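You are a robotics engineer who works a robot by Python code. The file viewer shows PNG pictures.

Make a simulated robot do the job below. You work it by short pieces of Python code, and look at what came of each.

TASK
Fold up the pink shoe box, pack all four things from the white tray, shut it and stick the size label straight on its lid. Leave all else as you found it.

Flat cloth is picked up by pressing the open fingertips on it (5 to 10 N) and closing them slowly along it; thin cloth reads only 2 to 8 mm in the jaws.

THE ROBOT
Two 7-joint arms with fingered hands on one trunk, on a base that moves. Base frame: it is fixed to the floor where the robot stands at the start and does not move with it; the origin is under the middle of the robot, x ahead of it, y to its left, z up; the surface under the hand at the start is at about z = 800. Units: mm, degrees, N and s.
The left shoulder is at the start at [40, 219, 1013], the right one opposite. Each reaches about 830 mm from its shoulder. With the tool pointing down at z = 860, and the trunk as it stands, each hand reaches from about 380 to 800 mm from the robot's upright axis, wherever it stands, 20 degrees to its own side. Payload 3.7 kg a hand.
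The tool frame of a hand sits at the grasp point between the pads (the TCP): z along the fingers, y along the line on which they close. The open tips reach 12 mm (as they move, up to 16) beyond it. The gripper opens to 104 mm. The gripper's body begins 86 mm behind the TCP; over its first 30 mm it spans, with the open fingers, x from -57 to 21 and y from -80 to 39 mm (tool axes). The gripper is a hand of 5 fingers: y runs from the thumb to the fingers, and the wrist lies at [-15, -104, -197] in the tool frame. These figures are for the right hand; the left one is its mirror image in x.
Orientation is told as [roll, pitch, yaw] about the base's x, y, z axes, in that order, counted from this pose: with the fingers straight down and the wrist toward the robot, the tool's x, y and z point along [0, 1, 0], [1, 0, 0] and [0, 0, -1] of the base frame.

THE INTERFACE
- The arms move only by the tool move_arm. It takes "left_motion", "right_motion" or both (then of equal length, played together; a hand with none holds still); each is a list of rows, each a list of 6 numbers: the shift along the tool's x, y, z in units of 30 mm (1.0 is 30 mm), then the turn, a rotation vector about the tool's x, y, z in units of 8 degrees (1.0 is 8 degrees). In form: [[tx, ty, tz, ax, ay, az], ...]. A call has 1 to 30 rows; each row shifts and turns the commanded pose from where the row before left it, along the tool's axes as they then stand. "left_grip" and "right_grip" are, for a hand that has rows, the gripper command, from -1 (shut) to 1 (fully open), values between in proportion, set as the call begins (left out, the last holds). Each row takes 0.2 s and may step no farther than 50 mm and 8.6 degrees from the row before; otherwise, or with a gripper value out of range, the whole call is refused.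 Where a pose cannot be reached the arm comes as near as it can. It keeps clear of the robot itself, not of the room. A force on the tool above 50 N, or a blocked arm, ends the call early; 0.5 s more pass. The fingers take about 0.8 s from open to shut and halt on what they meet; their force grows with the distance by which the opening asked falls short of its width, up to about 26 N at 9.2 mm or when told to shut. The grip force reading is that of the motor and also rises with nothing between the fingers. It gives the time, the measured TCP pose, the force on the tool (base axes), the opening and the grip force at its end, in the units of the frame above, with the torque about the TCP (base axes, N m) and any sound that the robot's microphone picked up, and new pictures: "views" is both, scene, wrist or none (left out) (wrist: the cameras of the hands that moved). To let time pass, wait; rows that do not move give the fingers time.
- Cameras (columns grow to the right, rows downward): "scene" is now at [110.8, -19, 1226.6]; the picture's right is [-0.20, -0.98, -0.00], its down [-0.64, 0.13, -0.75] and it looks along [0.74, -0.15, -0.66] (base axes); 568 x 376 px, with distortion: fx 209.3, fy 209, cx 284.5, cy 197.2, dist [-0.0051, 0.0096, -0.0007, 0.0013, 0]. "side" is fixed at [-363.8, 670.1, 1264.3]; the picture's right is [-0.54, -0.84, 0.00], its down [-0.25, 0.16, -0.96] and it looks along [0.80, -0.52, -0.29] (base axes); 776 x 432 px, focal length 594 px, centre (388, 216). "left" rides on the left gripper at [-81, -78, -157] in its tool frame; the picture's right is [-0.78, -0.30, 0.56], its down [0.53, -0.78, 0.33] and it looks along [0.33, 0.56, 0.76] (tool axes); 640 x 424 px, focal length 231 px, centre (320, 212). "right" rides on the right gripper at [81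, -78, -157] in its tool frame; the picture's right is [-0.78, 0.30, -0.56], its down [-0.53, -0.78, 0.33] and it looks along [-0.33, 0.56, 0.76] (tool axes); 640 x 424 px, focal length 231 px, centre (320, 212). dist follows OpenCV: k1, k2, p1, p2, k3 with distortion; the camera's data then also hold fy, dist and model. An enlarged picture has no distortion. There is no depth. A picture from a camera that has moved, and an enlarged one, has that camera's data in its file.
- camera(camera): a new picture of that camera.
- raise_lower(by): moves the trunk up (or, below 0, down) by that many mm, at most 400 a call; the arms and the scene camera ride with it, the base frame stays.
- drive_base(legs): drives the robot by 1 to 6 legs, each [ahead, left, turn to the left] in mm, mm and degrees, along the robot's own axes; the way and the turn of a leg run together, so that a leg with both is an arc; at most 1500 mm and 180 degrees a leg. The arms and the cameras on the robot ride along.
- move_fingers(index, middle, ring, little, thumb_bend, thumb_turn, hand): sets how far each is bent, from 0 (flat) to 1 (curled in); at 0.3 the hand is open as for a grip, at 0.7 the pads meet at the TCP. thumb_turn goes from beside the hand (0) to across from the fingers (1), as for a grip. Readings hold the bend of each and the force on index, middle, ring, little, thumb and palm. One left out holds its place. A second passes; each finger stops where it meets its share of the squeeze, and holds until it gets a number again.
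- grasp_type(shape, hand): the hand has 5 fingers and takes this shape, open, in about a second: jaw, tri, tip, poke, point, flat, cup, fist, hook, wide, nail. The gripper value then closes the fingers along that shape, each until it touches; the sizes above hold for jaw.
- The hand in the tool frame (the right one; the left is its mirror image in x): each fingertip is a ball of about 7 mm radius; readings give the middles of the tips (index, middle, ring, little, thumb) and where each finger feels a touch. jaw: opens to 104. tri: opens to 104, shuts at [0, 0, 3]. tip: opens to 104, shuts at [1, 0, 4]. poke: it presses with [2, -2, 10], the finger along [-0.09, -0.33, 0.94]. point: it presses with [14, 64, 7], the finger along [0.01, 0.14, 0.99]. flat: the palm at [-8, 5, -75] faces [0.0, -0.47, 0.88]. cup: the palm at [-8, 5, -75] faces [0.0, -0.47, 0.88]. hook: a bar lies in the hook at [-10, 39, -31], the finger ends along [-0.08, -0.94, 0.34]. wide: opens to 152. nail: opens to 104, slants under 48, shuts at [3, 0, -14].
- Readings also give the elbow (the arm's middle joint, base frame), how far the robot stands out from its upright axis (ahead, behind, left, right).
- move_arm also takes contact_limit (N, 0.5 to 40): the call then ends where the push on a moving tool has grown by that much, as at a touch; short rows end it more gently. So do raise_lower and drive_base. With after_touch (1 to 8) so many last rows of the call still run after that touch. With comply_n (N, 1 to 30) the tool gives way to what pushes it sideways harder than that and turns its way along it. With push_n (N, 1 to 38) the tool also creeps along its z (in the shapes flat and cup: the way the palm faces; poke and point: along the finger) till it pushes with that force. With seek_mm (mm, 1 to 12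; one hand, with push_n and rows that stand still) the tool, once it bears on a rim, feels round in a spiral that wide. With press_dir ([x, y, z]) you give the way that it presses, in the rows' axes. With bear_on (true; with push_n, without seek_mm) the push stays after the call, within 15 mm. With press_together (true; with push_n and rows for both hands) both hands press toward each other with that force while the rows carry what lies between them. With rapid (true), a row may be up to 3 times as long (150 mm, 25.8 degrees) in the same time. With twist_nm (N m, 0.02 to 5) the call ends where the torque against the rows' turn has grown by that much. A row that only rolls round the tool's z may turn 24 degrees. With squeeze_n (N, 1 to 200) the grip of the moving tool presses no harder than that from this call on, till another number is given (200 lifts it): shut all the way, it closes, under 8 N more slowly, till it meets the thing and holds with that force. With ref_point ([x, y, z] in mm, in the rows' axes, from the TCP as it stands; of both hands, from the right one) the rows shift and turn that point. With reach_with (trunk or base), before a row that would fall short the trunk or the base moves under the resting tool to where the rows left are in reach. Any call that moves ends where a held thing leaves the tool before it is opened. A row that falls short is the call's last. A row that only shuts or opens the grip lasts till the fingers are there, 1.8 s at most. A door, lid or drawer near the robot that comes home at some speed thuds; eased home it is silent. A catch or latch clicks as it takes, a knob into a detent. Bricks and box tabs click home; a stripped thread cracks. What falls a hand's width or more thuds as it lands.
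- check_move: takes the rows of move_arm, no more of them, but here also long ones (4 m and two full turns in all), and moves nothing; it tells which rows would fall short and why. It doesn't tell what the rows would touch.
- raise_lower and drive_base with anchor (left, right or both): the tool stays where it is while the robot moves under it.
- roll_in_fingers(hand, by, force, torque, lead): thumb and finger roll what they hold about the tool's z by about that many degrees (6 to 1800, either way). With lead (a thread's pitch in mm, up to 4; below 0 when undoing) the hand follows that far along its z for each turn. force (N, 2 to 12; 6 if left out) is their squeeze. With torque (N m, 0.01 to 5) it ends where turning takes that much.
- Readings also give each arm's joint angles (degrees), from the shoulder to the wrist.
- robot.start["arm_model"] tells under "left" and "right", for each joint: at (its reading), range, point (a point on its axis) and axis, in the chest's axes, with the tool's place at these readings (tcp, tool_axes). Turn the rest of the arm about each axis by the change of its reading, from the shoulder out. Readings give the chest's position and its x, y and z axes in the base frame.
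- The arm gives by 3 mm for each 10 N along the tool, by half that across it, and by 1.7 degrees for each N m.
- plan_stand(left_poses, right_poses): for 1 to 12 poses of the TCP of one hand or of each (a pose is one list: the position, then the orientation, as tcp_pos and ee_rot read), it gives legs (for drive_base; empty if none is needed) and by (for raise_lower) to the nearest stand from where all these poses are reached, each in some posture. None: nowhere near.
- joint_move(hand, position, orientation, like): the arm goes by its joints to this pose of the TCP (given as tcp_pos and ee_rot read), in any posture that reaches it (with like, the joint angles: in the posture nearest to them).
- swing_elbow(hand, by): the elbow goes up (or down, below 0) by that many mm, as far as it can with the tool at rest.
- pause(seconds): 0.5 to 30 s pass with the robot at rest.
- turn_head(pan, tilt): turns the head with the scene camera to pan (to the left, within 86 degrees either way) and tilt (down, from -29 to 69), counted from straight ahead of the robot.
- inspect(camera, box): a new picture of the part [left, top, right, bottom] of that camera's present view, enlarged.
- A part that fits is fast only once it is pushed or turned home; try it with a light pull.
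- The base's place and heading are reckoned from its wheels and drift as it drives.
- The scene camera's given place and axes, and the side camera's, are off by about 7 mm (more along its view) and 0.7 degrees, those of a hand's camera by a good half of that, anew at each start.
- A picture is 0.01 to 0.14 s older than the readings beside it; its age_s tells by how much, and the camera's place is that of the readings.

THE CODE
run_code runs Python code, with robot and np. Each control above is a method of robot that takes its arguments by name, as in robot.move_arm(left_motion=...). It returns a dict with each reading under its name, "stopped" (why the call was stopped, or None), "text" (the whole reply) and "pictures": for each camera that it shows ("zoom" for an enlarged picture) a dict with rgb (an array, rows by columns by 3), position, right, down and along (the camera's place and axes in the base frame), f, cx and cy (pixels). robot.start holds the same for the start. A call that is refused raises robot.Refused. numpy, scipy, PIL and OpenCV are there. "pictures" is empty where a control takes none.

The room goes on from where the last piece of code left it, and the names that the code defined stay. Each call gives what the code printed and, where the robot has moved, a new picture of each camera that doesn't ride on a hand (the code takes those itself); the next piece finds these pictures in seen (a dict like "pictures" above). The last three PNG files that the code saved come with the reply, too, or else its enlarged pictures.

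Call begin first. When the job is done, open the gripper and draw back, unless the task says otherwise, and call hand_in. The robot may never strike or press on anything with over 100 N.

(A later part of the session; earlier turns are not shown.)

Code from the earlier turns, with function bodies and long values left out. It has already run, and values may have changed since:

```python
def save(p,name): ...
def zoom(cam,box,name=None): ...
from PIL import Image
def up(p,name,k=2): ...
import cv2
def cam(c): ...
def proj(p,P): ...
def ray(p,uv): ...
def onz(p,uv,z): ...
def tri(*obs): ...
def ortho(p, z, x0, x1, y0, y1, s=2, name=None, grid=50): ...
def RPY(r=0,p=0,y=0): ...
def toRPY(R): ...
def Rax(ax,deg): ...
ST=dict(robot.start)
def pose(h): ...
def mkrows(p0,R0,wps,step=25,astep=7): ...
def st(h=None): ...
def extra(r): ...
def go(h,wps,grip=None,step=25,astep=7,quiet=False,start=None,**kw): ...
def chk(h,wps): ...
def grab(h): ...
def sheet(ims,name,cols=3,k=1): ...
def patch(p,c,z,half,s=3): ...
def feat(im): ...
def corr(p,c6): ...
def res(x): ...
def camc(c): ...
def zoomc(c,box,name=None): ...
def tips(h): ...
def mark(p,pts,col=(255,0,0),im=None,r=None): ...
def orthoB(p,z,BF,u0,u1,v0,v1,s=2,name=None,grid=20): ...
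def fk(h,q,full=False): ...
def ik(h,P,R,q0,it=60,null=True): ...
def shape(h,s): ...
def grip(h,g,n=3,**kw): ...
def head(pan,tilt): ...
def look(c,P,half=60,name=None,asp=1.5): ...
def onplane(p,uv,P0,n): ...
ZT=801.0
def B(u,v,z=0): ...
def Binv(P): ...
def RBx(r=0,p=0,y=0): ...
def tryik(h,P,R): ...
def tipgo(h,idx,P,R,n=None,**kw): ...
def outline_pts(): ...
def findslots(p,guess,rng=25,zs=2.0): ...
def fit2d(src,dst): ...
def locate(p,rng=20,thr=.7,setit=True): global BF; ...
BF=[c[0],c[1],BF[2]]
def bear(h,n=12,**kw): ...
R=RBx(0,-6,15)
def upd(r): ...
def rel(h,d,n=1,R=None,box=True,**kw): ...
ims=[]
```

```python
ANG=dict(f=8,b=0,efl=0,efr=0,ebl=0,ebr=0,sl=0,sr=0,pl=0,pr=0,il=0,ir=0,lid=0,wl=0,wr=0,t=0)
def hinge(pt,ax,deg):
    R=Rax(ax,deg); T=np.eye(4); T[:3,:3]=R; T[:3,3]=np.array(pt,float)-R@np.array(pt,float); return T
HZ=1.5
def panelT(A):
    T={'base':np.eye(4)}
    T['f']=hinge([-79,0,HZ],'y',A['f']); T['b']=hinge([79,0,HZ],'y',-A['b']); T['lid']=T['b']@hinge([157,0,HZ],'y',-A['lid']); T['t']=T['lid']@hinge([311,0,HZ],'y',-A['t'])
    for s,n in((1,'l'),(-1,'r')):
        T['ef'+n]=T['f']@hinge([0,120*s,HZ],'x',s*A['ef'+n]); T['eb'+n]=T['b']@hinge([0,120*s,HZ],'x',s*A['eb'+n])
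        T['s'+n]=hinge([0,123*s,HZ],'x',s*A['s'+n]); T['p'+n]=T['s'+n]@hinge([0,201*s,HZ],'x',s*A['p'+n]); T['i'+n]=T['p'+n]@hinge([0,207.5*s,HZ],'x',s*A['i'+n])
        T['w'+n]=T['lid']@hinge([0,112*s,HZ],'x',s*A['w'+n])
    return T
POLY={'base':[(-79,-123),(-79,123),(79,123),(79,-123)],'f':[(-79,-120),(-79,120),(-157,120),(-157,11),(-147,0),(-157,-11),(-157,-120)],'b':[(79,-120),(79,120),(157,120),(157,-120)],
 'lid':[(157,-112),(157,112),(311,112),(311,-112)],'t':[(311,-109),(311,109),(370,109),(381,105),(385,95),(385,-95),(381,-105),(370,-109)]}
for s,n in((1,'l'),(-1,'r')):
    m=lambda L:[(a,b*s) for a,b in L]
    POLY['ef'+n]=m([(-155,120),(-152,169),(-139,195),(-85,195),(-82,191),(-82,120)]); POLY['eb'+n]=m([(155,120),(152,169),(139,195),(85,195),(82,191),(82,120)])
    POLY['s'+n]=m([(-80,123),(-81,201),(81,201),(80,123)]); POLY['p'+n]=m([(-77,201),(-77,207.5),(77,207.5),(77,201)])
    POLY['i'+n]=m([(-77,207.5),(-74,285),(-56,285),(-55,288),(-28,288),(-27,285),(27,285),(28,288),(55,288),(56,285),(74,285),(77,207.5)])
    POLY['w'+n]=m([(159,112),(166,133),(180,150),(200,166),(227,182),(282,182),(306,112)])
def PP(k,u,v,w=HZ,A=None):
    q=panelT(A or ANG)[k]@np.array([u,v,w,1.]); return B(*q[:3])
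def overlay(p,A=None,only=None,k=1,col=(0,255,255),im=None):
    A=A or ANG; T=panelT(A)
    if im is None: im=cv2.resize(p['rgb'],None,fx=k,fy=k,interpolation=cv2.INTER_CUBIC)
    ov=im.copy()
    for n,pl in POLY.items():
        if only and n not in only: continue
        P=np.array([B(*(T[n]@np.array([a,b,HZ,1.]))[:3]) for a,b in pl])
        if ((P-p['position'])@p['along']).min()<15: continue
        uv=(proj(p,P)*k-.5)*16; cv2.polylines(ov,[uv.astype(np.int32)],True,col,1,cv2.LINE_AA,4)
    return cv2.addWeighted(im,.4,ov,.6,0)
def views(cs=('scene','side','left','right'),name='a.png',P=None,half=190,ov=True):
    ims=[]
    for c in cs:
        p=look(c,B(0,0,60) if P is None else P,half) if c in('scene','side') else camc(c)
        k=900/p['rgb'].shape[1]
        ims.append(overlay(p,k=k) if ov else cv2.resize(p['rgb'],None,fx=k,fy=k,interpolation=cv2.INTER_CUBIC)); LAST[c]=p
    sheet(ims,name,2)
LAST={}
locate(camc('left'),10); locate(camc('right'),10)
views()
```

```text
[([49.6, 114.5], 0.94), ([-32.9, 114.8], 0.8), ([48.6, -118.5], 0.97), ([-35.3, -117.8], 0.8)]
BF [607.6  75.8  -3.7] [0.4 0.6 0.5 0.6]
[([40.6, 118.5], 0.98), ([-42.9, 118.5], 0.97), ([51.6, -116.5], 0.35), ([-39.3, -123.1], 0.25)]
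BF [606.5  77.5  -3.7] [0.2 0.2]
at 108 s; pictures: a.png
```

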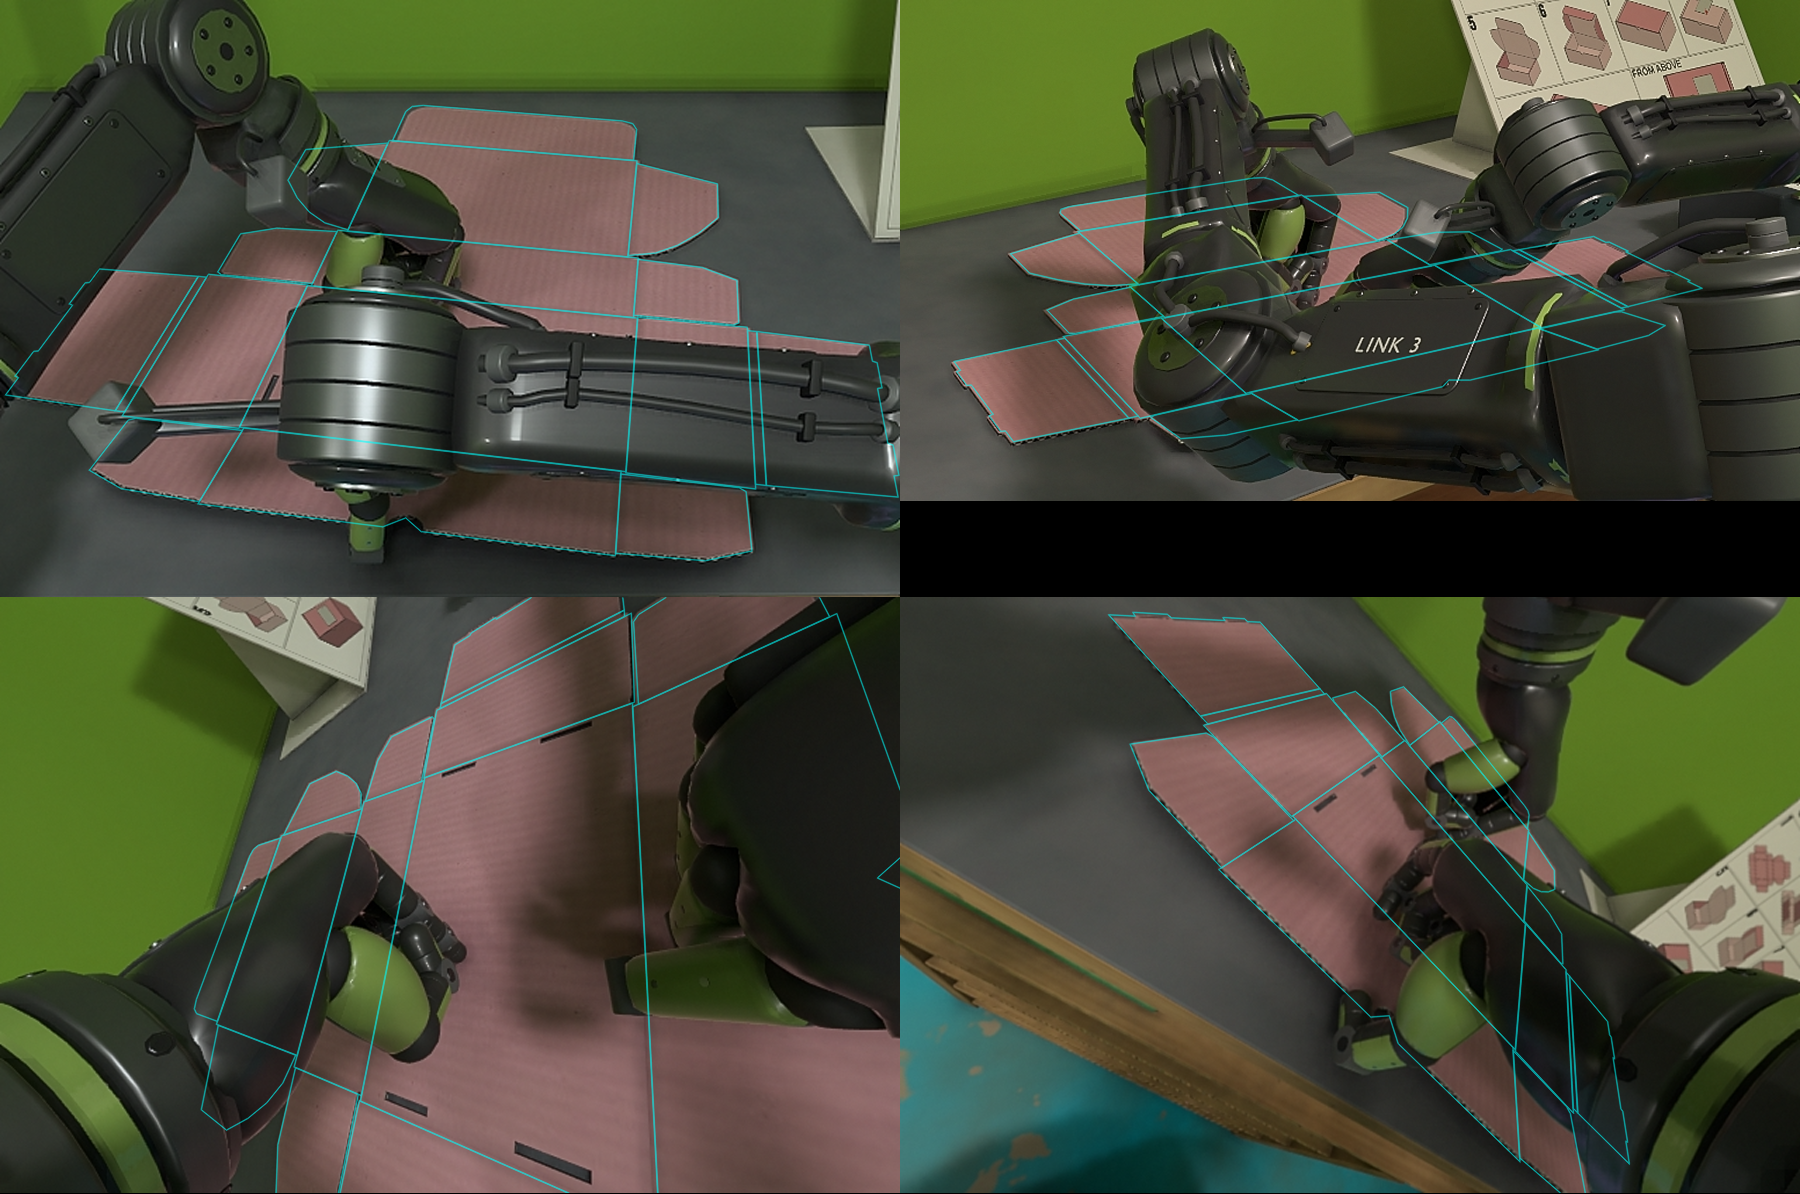

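```python
def arcF(a,r=78,v=22): return B(-79-r*np.cos(np.radians(a)),v,HZ+r*np.sin(np.radians(a)))
p,R=pose('right'); a0=7.5
go('right',[(p+arcF(a)-arcF(a0),R,2) for a in (12,17,22,27,32,37)])
print(Binv(tips('right'))[4],ST['right_touch'],ST['left_force'])
ANG['f']=37
views(('scene','right'),'a.png')
```

```text
R [495.7 114.9 845.1] [ 0.1 -6.3 11.9] F [-2.6  1.8 -2.7] op 45.9 ff [0.  0.  0.1 0.1 4.3 0. ] J [ 87   3 -83  94  45 -88  77]
   err [-2.3 -0.8 -1. ] 0.1
[-144.3   22.    54.8] [None, None, None, None, [-2.0, -25.9, -6.3]] [4.4, -2.4, 12.8]
at 111 s; pictures: scene, side, a.png
```

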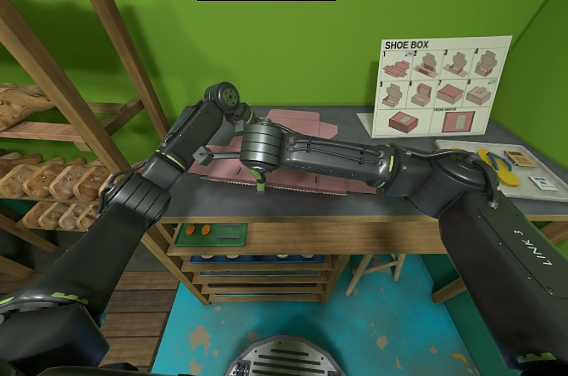

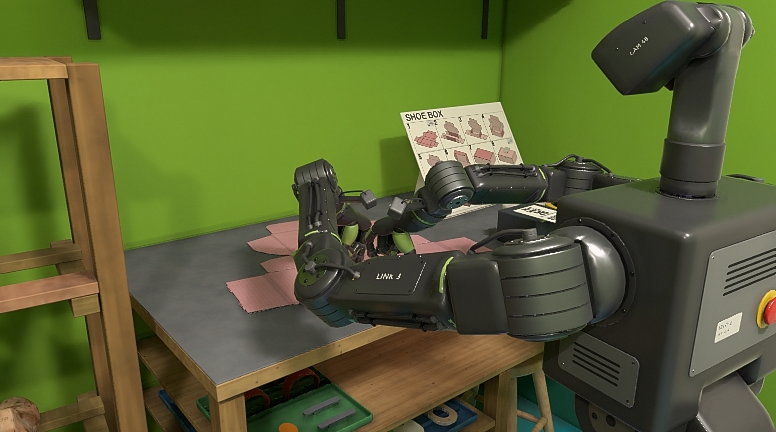

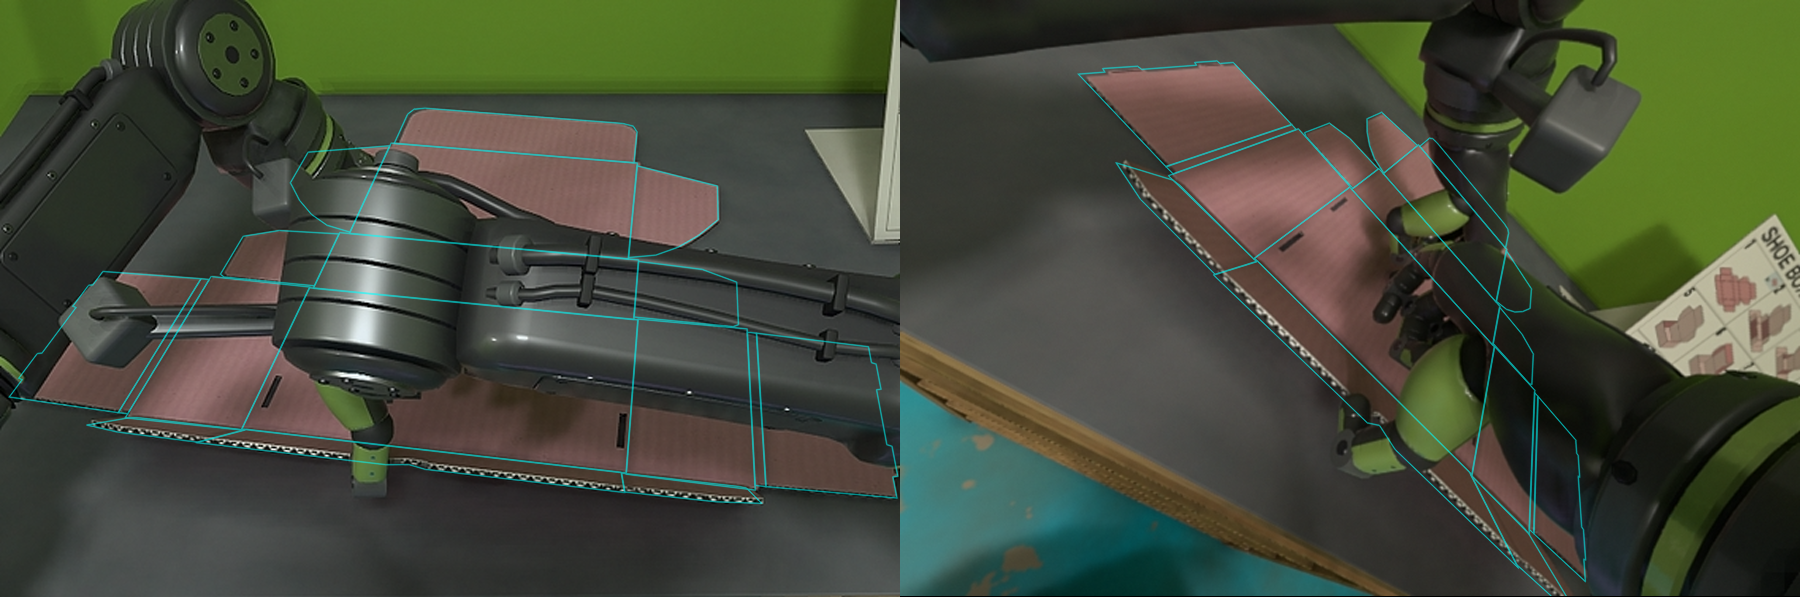

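```python
rel('right',[-8,0,-3],3,quiet=True); rel('right',[-15,-30,30],3,quiet=True)
def edgefit(ps,key,lo,hi,segs,show=True):
    # score gradient along model edges for one angle
    out=[]
    G=[]
    for p in ps:
        g=cv2.GaussianBlur(p['rgb'].astype(np.float32),(0,0),1.2); G.append(g)
    for a in np.arange(lo,hi,1.0):
        A=dict(ANG);A[key]=a; T=panelT(A); sc=0
        for p,g in zip(ps,G):
            for n,(p0,p1) in segs:
                t=np.linspace(0,1,25)[:,None]; L=np.array(p0)*(1-t)+np.array(p1)*t
                P=(np.c_[L,np.full(25,HZ),np.ones(25)]@T[n].T)[:,:3]@Rax('z',BF[2]).T+[BF[0],BF[1],ZT]
                uv=proj(p,P); d=uv[-1]-uv[0]; nn=np.array([-d[1],d[0]])/max(1e-6,np.linalg.norm(d))*2.5
                f=lambda q:cv2.remap(g,(q[:,0:1]-.5).astype(np.float32),(q[:,1:2]-.5).astype(np.float32),cv2.INTER_LINEAR,borderMode=cv2.BORDER_REPLICATE)[:,0]
                sc+=np.median(np.abs(f(uv+nn)-f(uv-nn)).sum(1))
        out.append((sc,a))
    out.sort(reverse=True); print(key,[(a,round(float(s))) for s,a in out[:5]]); return out[0][1]
ps=[look('scene',B(-80,0,30),150),camc('right')]
ANG['f']=edgefit(ps,'f',0,60,[('f',((-157,20),(-157,118))),('f',((-157,-20),(-157,-118))),('efl',((-139,195),(-85,195))),('efr',((-139,-195),(-85,-195)))])
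views(('scene','right'),'a.png')
```

```text
f [(np.float64(14.0), 1154), (np.float64(13.0), 1051), (np.float64(15.0), 985), (np.float64(12.0), 786), (np.float64(16.0), 777)]
at 113 s; pictures: scene, side, a.png
```

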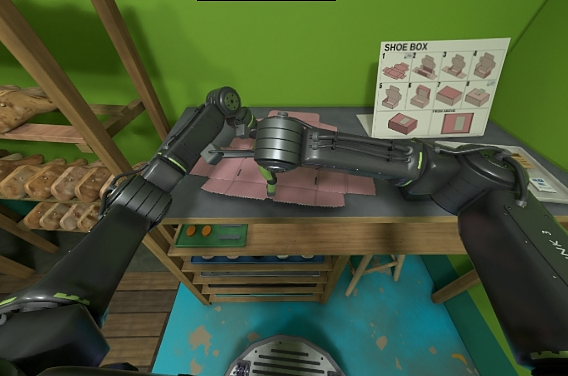

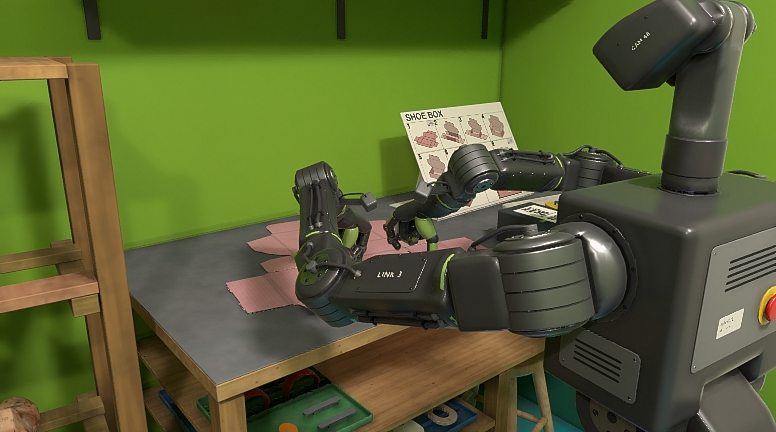

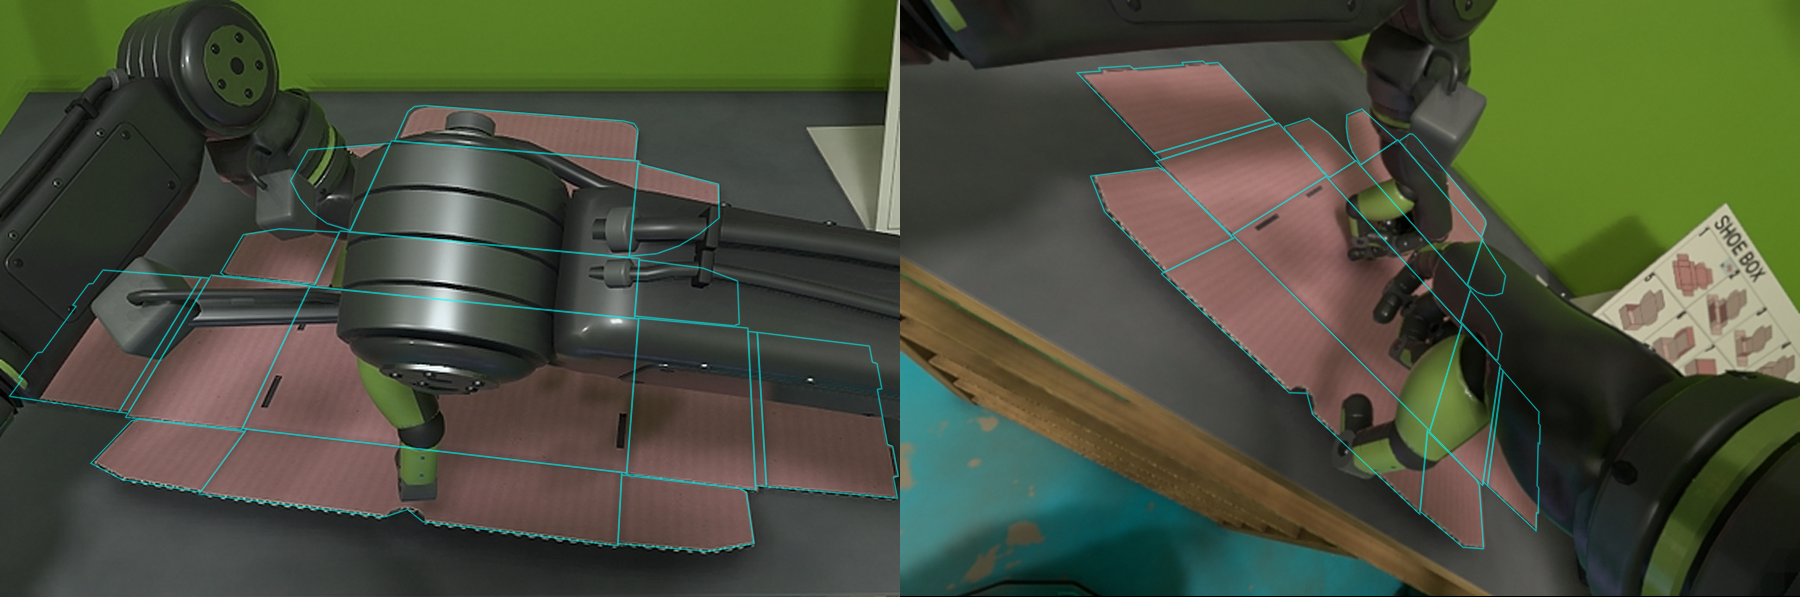

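```python
rel('right',[0,-120,70],6,quiet=True)
rel('left',[0,0,60],4,quiet=True)
go('right',([470,-200,1000],RPY(0,-10,20)),quiet=True)
go('left',([450,250,1000],RPY(0,20,-30)),quiet=True)
Lc=camc('left'); head(5,69); Sc=camc('scene'); 
sheet([Lc,Sc],'a.png',2,1.5); print(ST['stands out'])
```

```text
L [626.1 108.1 863.8] [  0.    0.1 -63.3] F [-0.6 -0.4 -0.7] op 0.1 ff [0. 0. 0. 0. 0. 0.] J [ 75  19 -44  58  75 -85 -34]
   err [-1.5  0.8  9. ] 0.2
R [ 465.9 -199.9 1001.6] [ 0.2 -9.8 19.8] F [ 0.1  0.7 -0.1] op 44.4 ff [0.  0.1 0.1 0.  0.  0. ] J [ 92  59 -57 119  78 -84  39]
   err [ 4.1 -0.1 -1.6] 0.3
[525.0, 420.0, 524.0, 556.0]
at 123 s; pictures: scene, side, a.png
```

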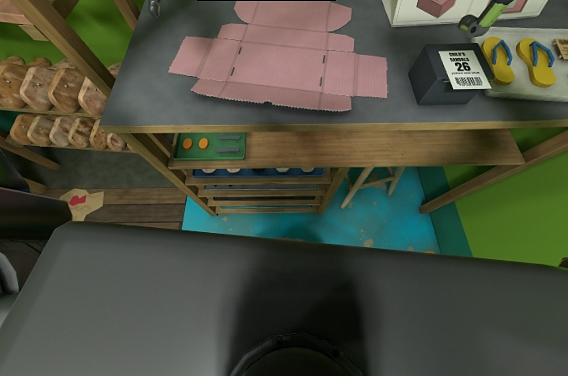

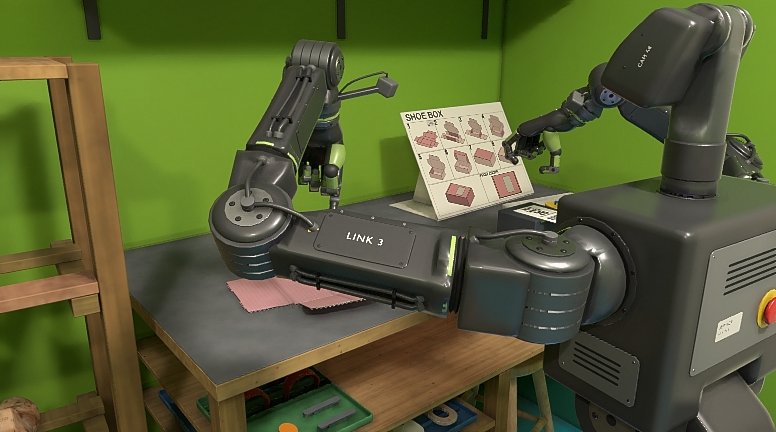

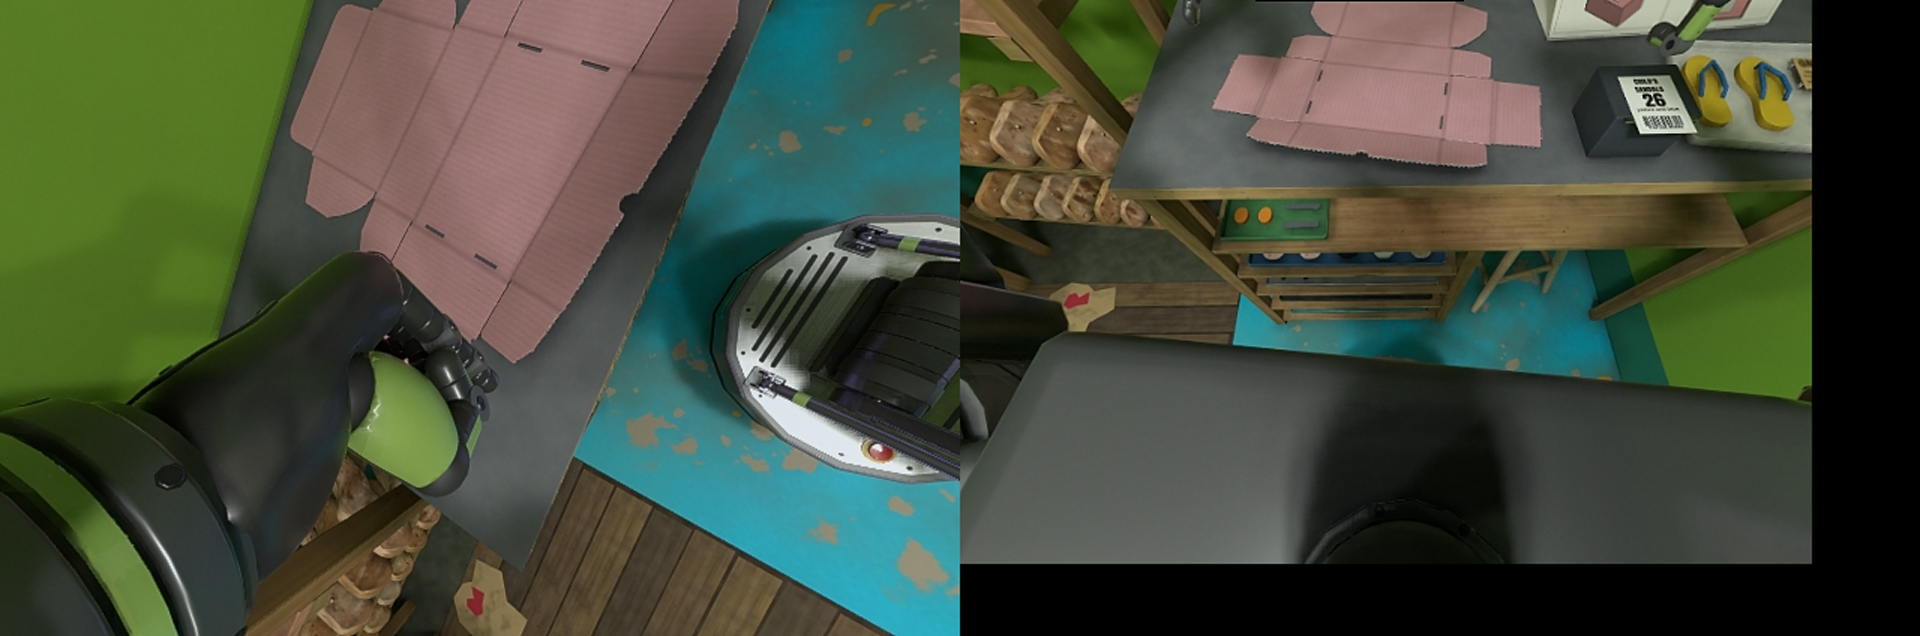

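```python
head(5,48); Sc2=camc('scene')
sheet([ortho(Lc,230,-200,500,-400,400,.8,grid=100),ortho(Sc2,230,-200,500,-400,400,.8,grid=100),ortho(Lc,100,-200,500,-400,400,.8,grid=100),ortho(Sc2,100,-200,500,-400,400,.8,grid=100)],'a.png',2)
print(onz(Sc,((1286-960)/1.5,322/1.5),0),onz(Sc,((1441-960)/1.5,320/1.5),0),onz(Sc,((1594-960)/1.5,317/1.5),0))
```

```text
[397.4 439.1   0. ] [ 462.4 -172.2    0. ] [ 530.6 -778.     0. ]
at 124 s; pictures: scene, side, a.png
```

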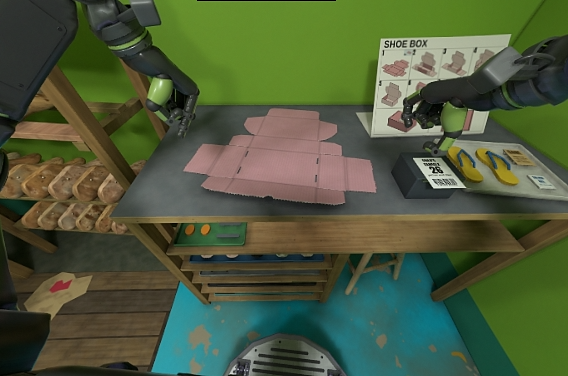

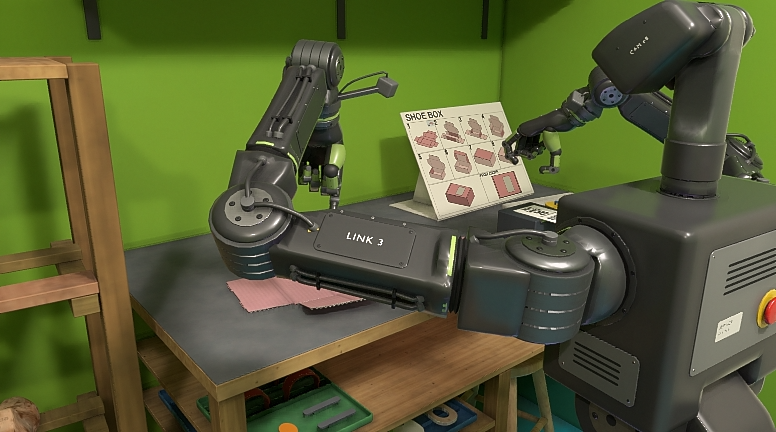

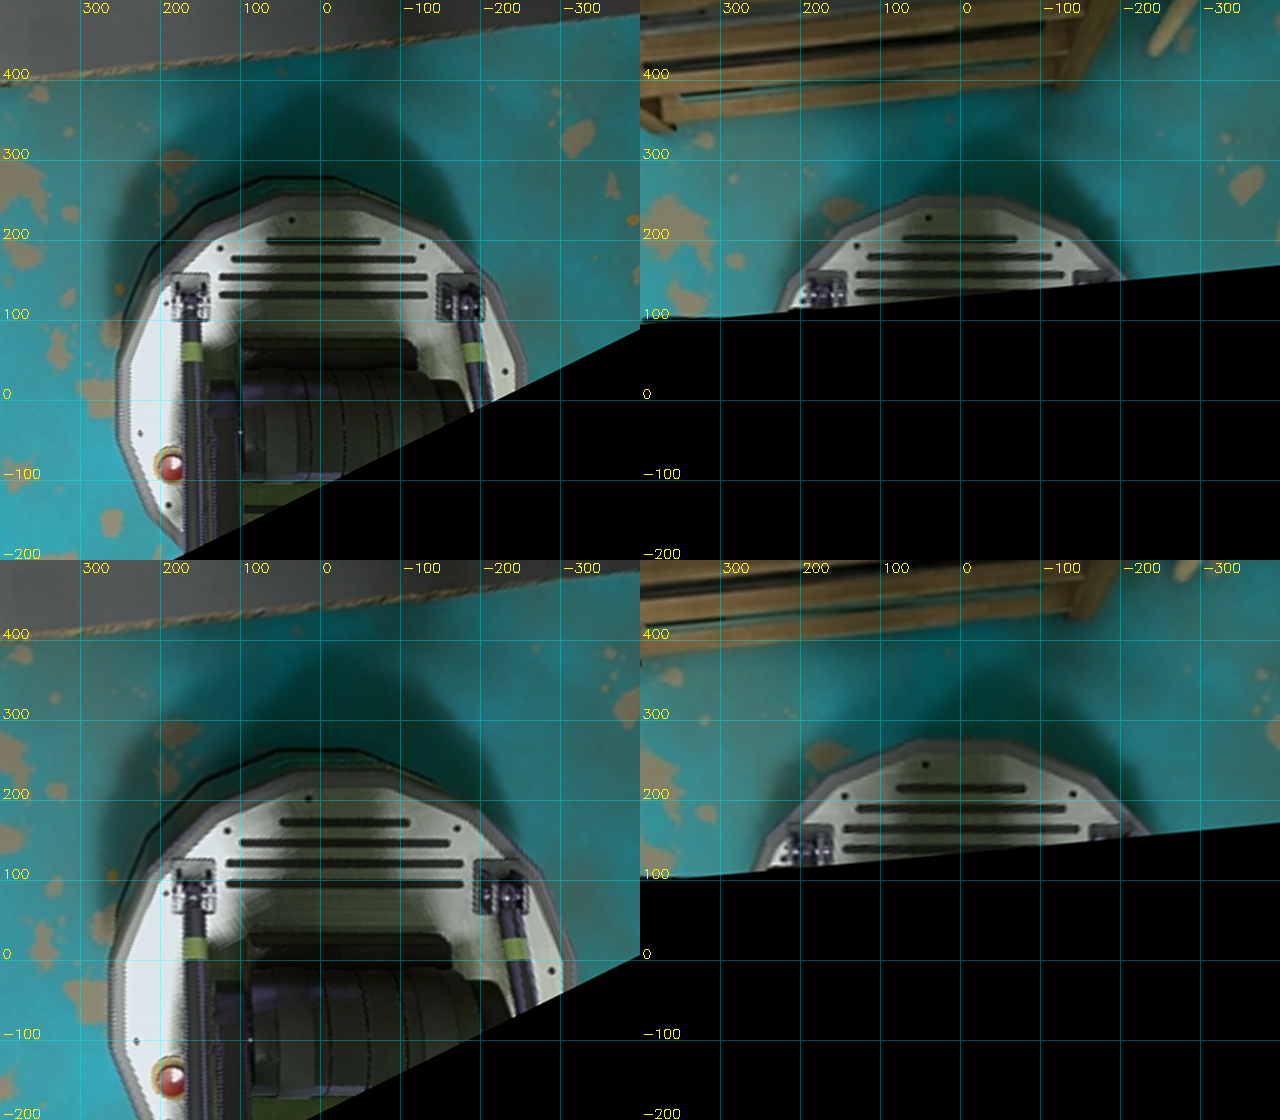

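```python
def drive_to(x,y,hd,**kw):
    cx,cy,ch=ST['robot x, y, heading']; d=Rax('z',-ch)@np.array([x-cx,y-cy,0.]); legs=[]
    if np.hypot(d[0],d[1])>2: legs.append([float(d[0]),float(d[1]),0])
    if abs(hd-ch)>.5: legs.append([0,0,float(hd-ch)])
    r=upd(robot.drive_base(legs=legs,**kw)); extra(r); print('base',ST['robot x, y, heading'],'out',ST['stands out']); return r
def aim(P):
    c=np.array(camc('scene')['position']); d=np.array(P)-c; hd=ST['robot x, y, heading'][2]
    head(float(np.clip(np.degrees(np.arctan2(d[1],d[0]))-hd,-85,85)),float(np.clip(np.degrees(np.arctan2(-d[2],np.hypot(d[0],d[1]))),-28,60)))
drive_to(80,77,-28)
drive_to(112,77,-28)
aim(B(30,0,0)); st()
locate(look('scene',B(0,0,0),130),25)
views()
```

```text
base [82.8, 70.9, -28.1] out [525.0, 420.0, 524.0, 556.0]
base [112.5, 77.0, -28.1] out [526.0, 419.0, 524.0, 556.0]
L [ 623.6   88.3 1000.2] [ -0.1  20.  -58.1] F [ 0.3  0.4 -0.4] op 0.1 ff [0.1 0.1 0.1 0.1 0.  0. ] J [  98   49  -60   94   93 -109   17]
R [ 425.  -315.4 1000.8] [ 0.1 -9.8 -8.4] F [ 0.4  0.  -0.3] op 44.4 ff [0.  0.  0.  0.  0.1 0. ] J [ 93  59 -58 118  78 -84  39]
[([44.3, 109.8], 0.92), ([-38.9, 110.1], 0.92), ([43.3, -123.1], 0.94), ([-40.3, -122.8], 0.93)]
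BF [608.2  70.9  -4. ] [0.3 0.4 0.4 0.3]
at 130 s; pictures: scene, side, a.png
```

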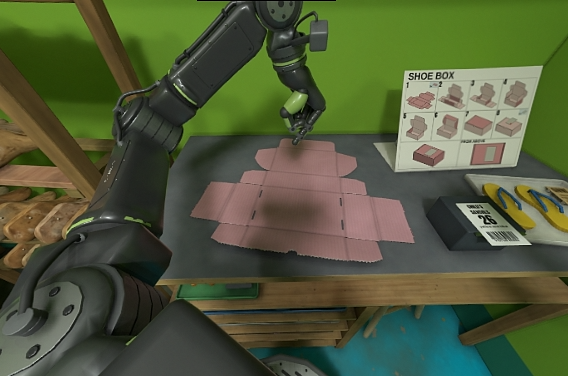

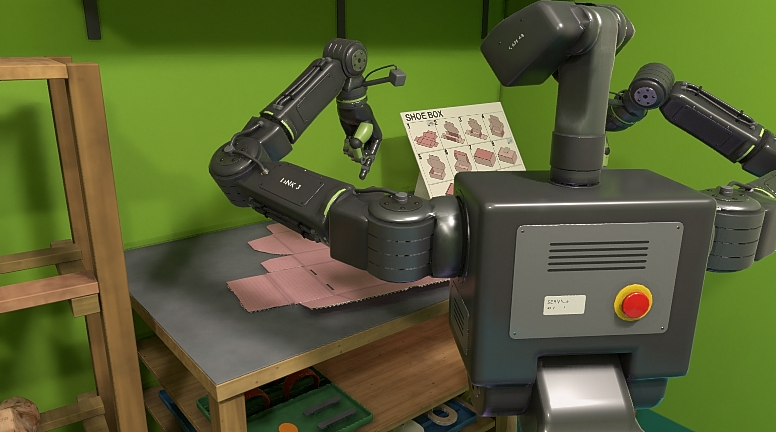

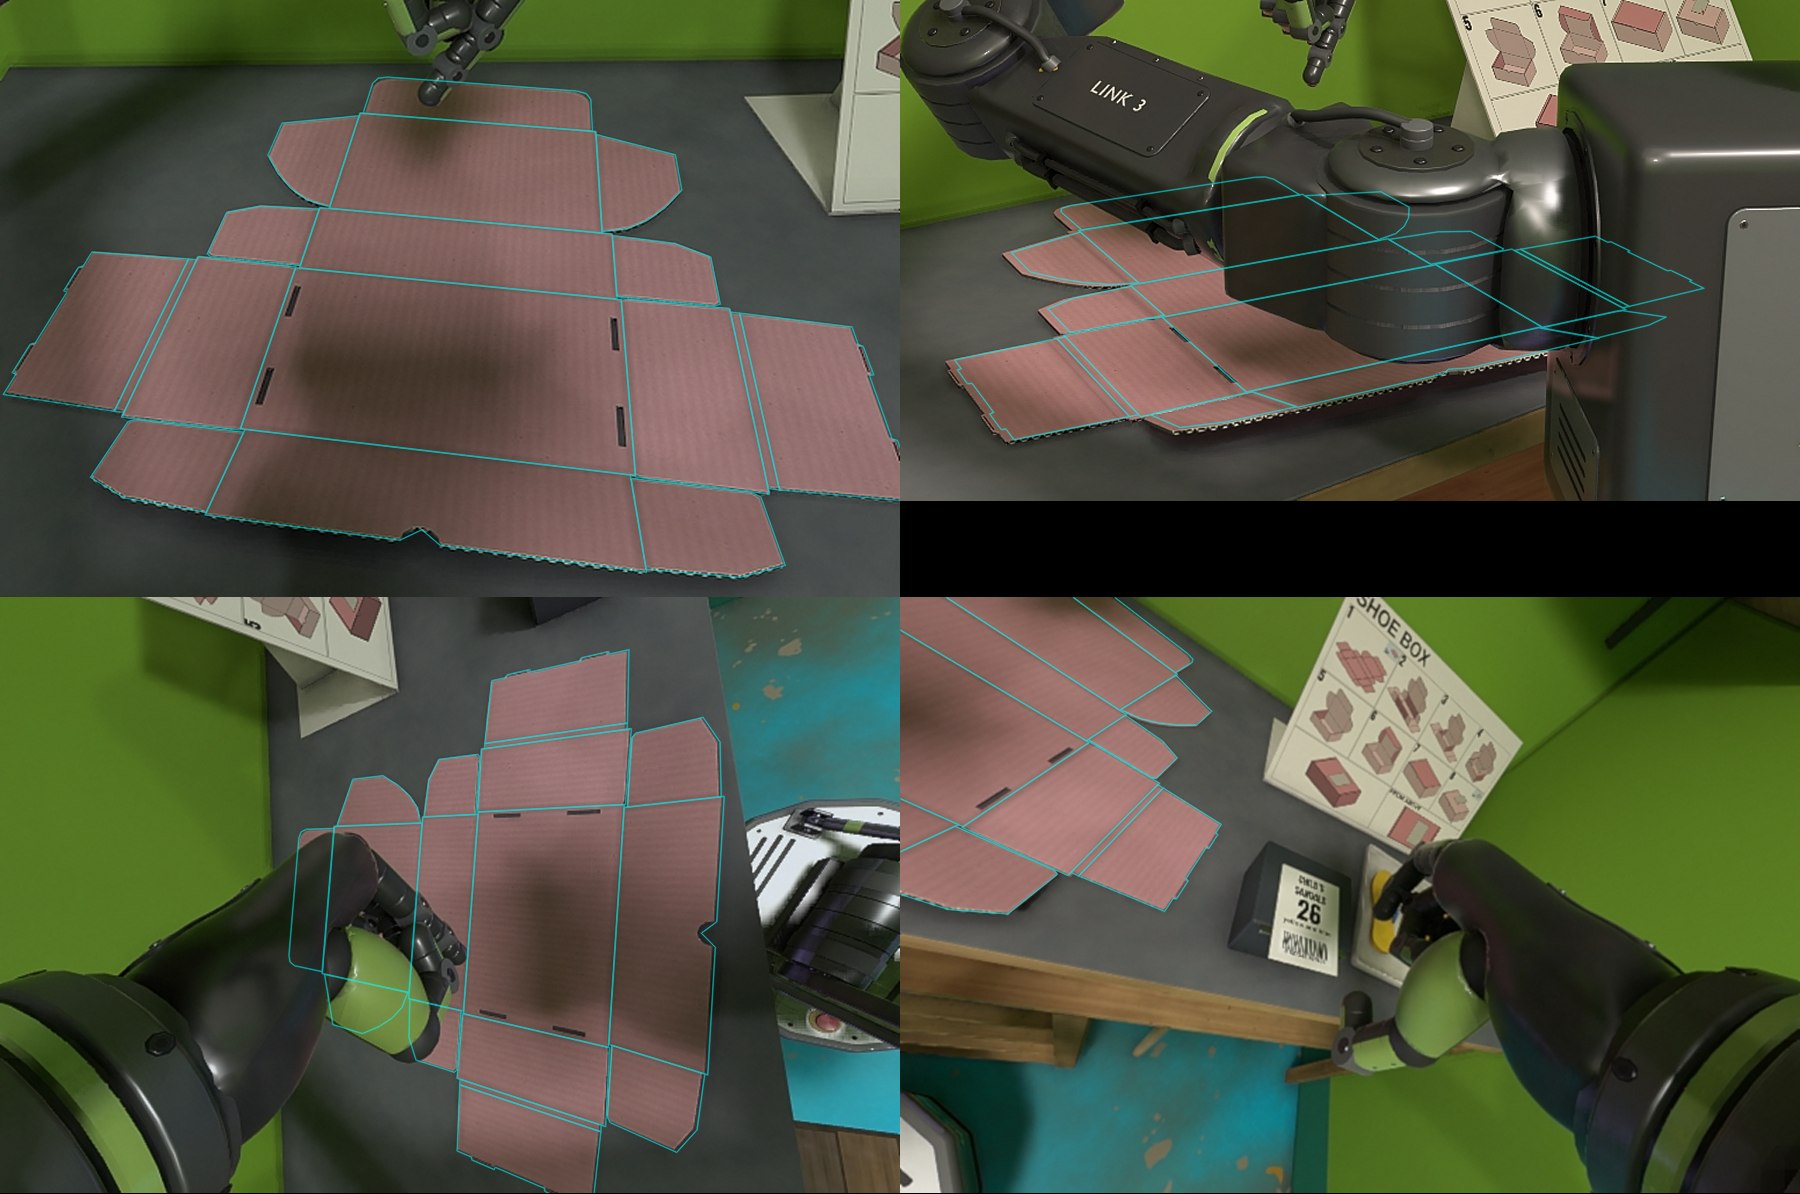

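```python
shape('left','nail'); grip('left',-0.12); print(ST['left_fingertips'])
Rn=RBx(0,-6,-52)
E=np.array([212,173.]); dn=np.array([.51,-.86])
tryik('left',B(230,149,0),Rn); tryik('right',B(20,10,12),RBx(0,0,35))
tipgo('left',4,B(*(E-dn*12),80),Rn)
shape('right','jaw'); grip('right',.55); print(ST['right_fingertips'])
Rh=RBx(0,0,35)
go('right',[(B(-60,-100,130),RBx(0,0,20)),(B(15,15,60),Rh),(B(15,15,25),Rh)])
go('right',(B(15,15,5),Rh,10),contact_limit=4)
bear('right',28)
print(Binv(tips('right')),ST['right_touch'])
```

```text
[[-1.0, 29.0, -14.6], [9.0, -4.1, -46.4], [25.6, -6.7, -55.0], [36.5, -8.1, -62.2], [-0.7, -29.6, -15.0]]
left [ 58.  56. -35.  61.  85. -68. -36.] 0.0 0.0 elbow [518. 403. 925.] wrist [791. 315. 986.]
right [ 81. -12. -78.  69.  63. -65.  22.] 0.0 0.0 elbow [ 349. -199.  966.] wrist [ 547.   13. 1010.]
L [845.9 213.7 869.2] [ -0.2  -6.1 -55.7] F [-0.7 -0.3  0.5] op 44.5 ff [0.  0.1 0.1 0.  0.1 0. ] J [ 76  62 -56  62  97 -69 -34]
   err [-1.7  0.6 -0. ] 0.3
[[6.5, 47.0, 5.0], [-10.1, 48.1, 4.0], [-27.2, 48.3, -0.8], [-43.1, 48.8, -14.2], [0.0, -48.2, 2.8]]
R [625.3  82.4 825.7] [ 0.2  0.  31. ] F [ 0.  -0.6 -0.5] op 81.7 ff [0.  0.  0.  0.  0.1 0. ] J [ 90 -10 -88  71  74 -58  27]
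   err [-1.1  2.4  0.3] 0.2
  >> stopped in row 9 (right hand): the force on the tool changed by as much as was asked; the commanded pose now lies on the row's line, as far along as the tool got
R [625.   85.  814.2] [-0.2 -0.2 31. ] F [ 0.4 -0.5  0.9] op 80.8 ff [0.  1.1 0.  0.  0.  0. ] J [ 90 -11 -90  72  73 -56  28]
   err [-0.8 -0.2 -8.2] 0.3
R [624.1  84.5 812.3] [-0.4 -0.7 30.8] F [ 1.5 -0.1 28. ] op 81.2 ff [ 0.  13.4  0.   0.1 14.1  0.1] J [ 89 -11 -90  71  72 -56  28]
[[ 49.9  46.8   6.8]
 [ 59.1  32.3   8.5]
 [ 70.1  19.8  12.9]
 [ 79.4   7.   26.4]
 [-24.7 -13.2   7.6]] [None, [-7.7, 47.1, 12.2], None, None, [4.6, -55.1, 10.2]]
at 148 s; pictures: scene, side
```

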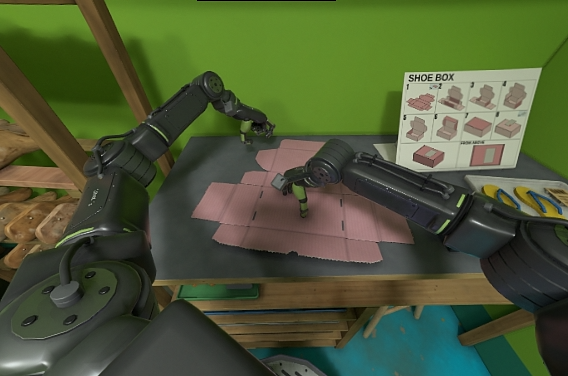

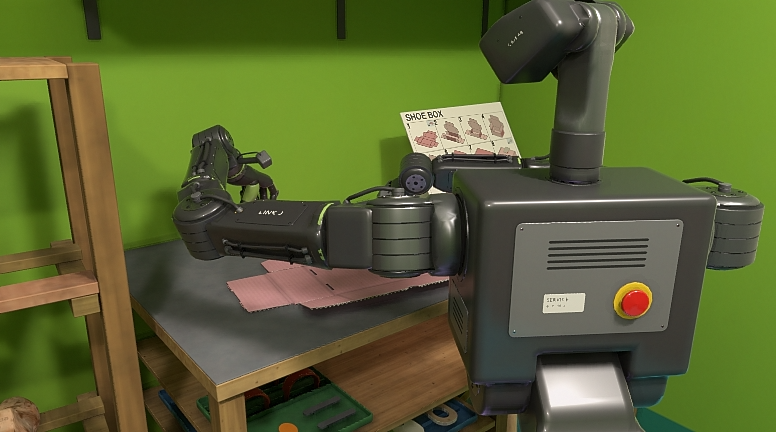

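```python
tipgo('left',4,B(*(E-dn*11),20),Rn)
tipgo('left',4,B(*(E-dn*11),3),Rn,10,contact_limit=2)
print(Binv(tips('left'))[[0,4]])
def nailpush(h,d,stop=5.5,n=7,step=2.5):
    d=np.array([d[0],d[1],0.]); dw=Rax('z',BF[2])@d
    for i in range(n):
        rel(h,d*step,2,push_n=2,quiet=True); f=-np.array(ST[h+'_force'])@dw
        print(Binv(tips(h))[4],'f',round(f,1),np.array(ST[h+'_force']),ST[h+'_finger forces'][4],ST[h+'_touch'] and ST[h+'_touch'][4])
        if f>stop: break
nailpush('left',dn)
z=look('left',tips('left')[4],50); Image.fromarray(overlay(z,k=1.5)).save('a.png')
```

```text
L [844.  213.3 811.4] [ -0.1  -6.1 -55.8] F [-0.3 -0.1  0.3] op 44.5 ff [0.  0.  0.  0.1 0.1 0. ] J [ 68  63 -56  62  99 -61 -37]
   err [ 0.6  0.1 -2.2] 0.2
  >> stopped in row 9 (left hand): the force on the tool changed by as much as was asked; the commanded pose now lies on the row's line, as far along as the tool got
L [844.  212.4 796.5] [ -0.1  -6.1 -56.3] F [-0.3  0.5  1.3] op 44.5 ff [0.  0.  0.  0.  0.7 0. ] J [ 66  62 -56  61  99 -60 -38]
   err [ 0.6  1.  -4.3] 0.4
[[242.6 134.3  12.7]
 [205.3 182.3   7.3]]
[208.  181.8   8.2] f -0.1 [-0.2 -0.2  1.3] 1.8 [3.2, -32.8, -7.1]
[207.6 179.3   5.5] f 1.6 [-0.9  1.3  2.9] 2.4 [3.8, -33.1, -6.4]
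[209.3 177.1   5.7] f 1.2 [-0.1  1.3  2.1] 3.2 [-1.5, -29.1, -7.5]
[209.1 176.5   6.2] f 2.7 [-0.7  2.7  1.8] 4.2 [-3.5, -27.1, -8.3]
[210.7 175.4   6.1] f 6.5 [-2.9  5.8  0.4] 7.6 [-4.2, -27.4, -7.7]
at 155 s; pictures: scene, side, a.png
```

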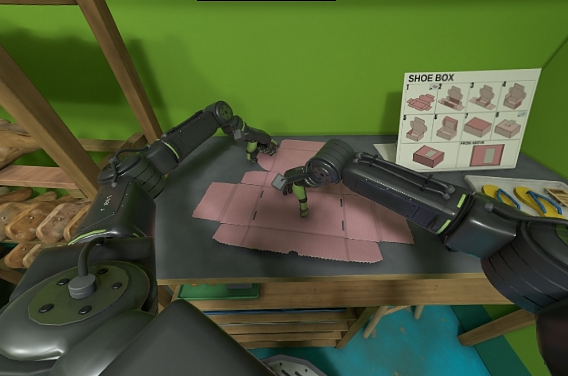

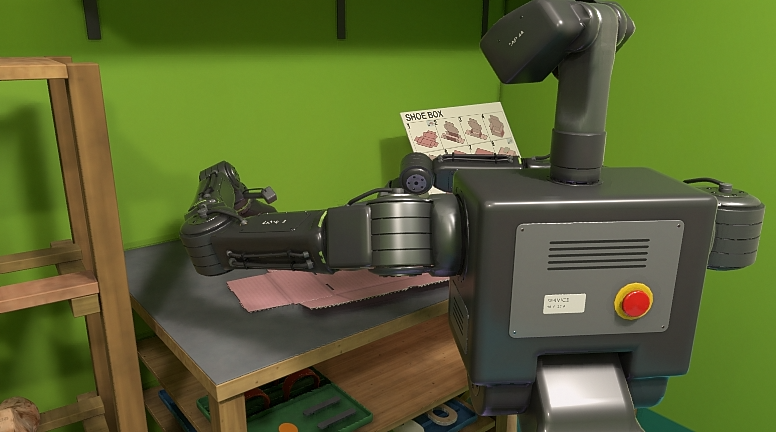

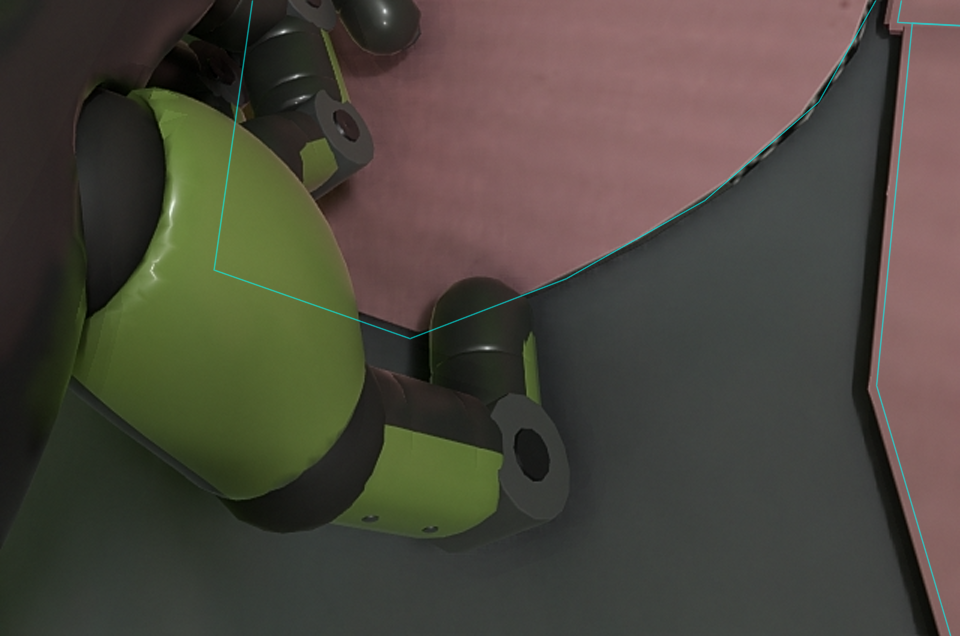

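```python
def swing(h,pt,ax,deg,n,shift=(0,0,0),rot=1.0,about=None,**kw):
    # turn the hand about an axis (box frame); 'about' = hand point that follows the arc exactly
    p,R=pose(h); c=B(*pt); a=Rax('z',BF[2])@np.array({'x':[1,0,0],'y':[0,1,0],'z':[0,0,1]}[ax] if isinstance(ax,str) else ax,float)
    t=p if about is None else about; sh=Rax('z',BF[2])@np.array(shift,float); w=[]
    for i in range(1,n+1):
        Q=Rax(a,deg*i/n); Qr=Rax(a,deg*i/n*rot); tn=c+Q@(t-c)+sh*i/n
        w.append((tn+Qr@(p-t),Qr@R,1))
    return go(h,w,**kw)
for i in range(3):
    swing('left',(79,0,HZ),'y',-2.5,3,shift=(0.3,-.7,0),quiet=True); print(Binv(tips('left'))[4],np.array(ST['left_force']),ST['left_finger forces'],ST['left_touch'] and ST['left_touch'][4])
views(('scene','left'),P=B(200,100,0),half=130)
```

```text
[211.8 175.4  10.2] [-2.7  5.8 -0.7] [0.0, 0.1, 0.0, 0.0, 6.6, 0.0] [-4.1, -26.7, -6.3]
[211.1 172.5  19. ] [-1.1  4.9 -0.6] [0.1, 0.1, 0.0, 0.0, 5.5, 0.0] [-4.5, -25.2, -7.0]
[209.8 173.1  23.6] [-1.5  4.7 -0.8] [0.0, 0.0, 0.0, 0.0, 4.1, 0.0] [0.3, -25.5, -5.9]
at 158 s; pictures: scene, side, a.png
```

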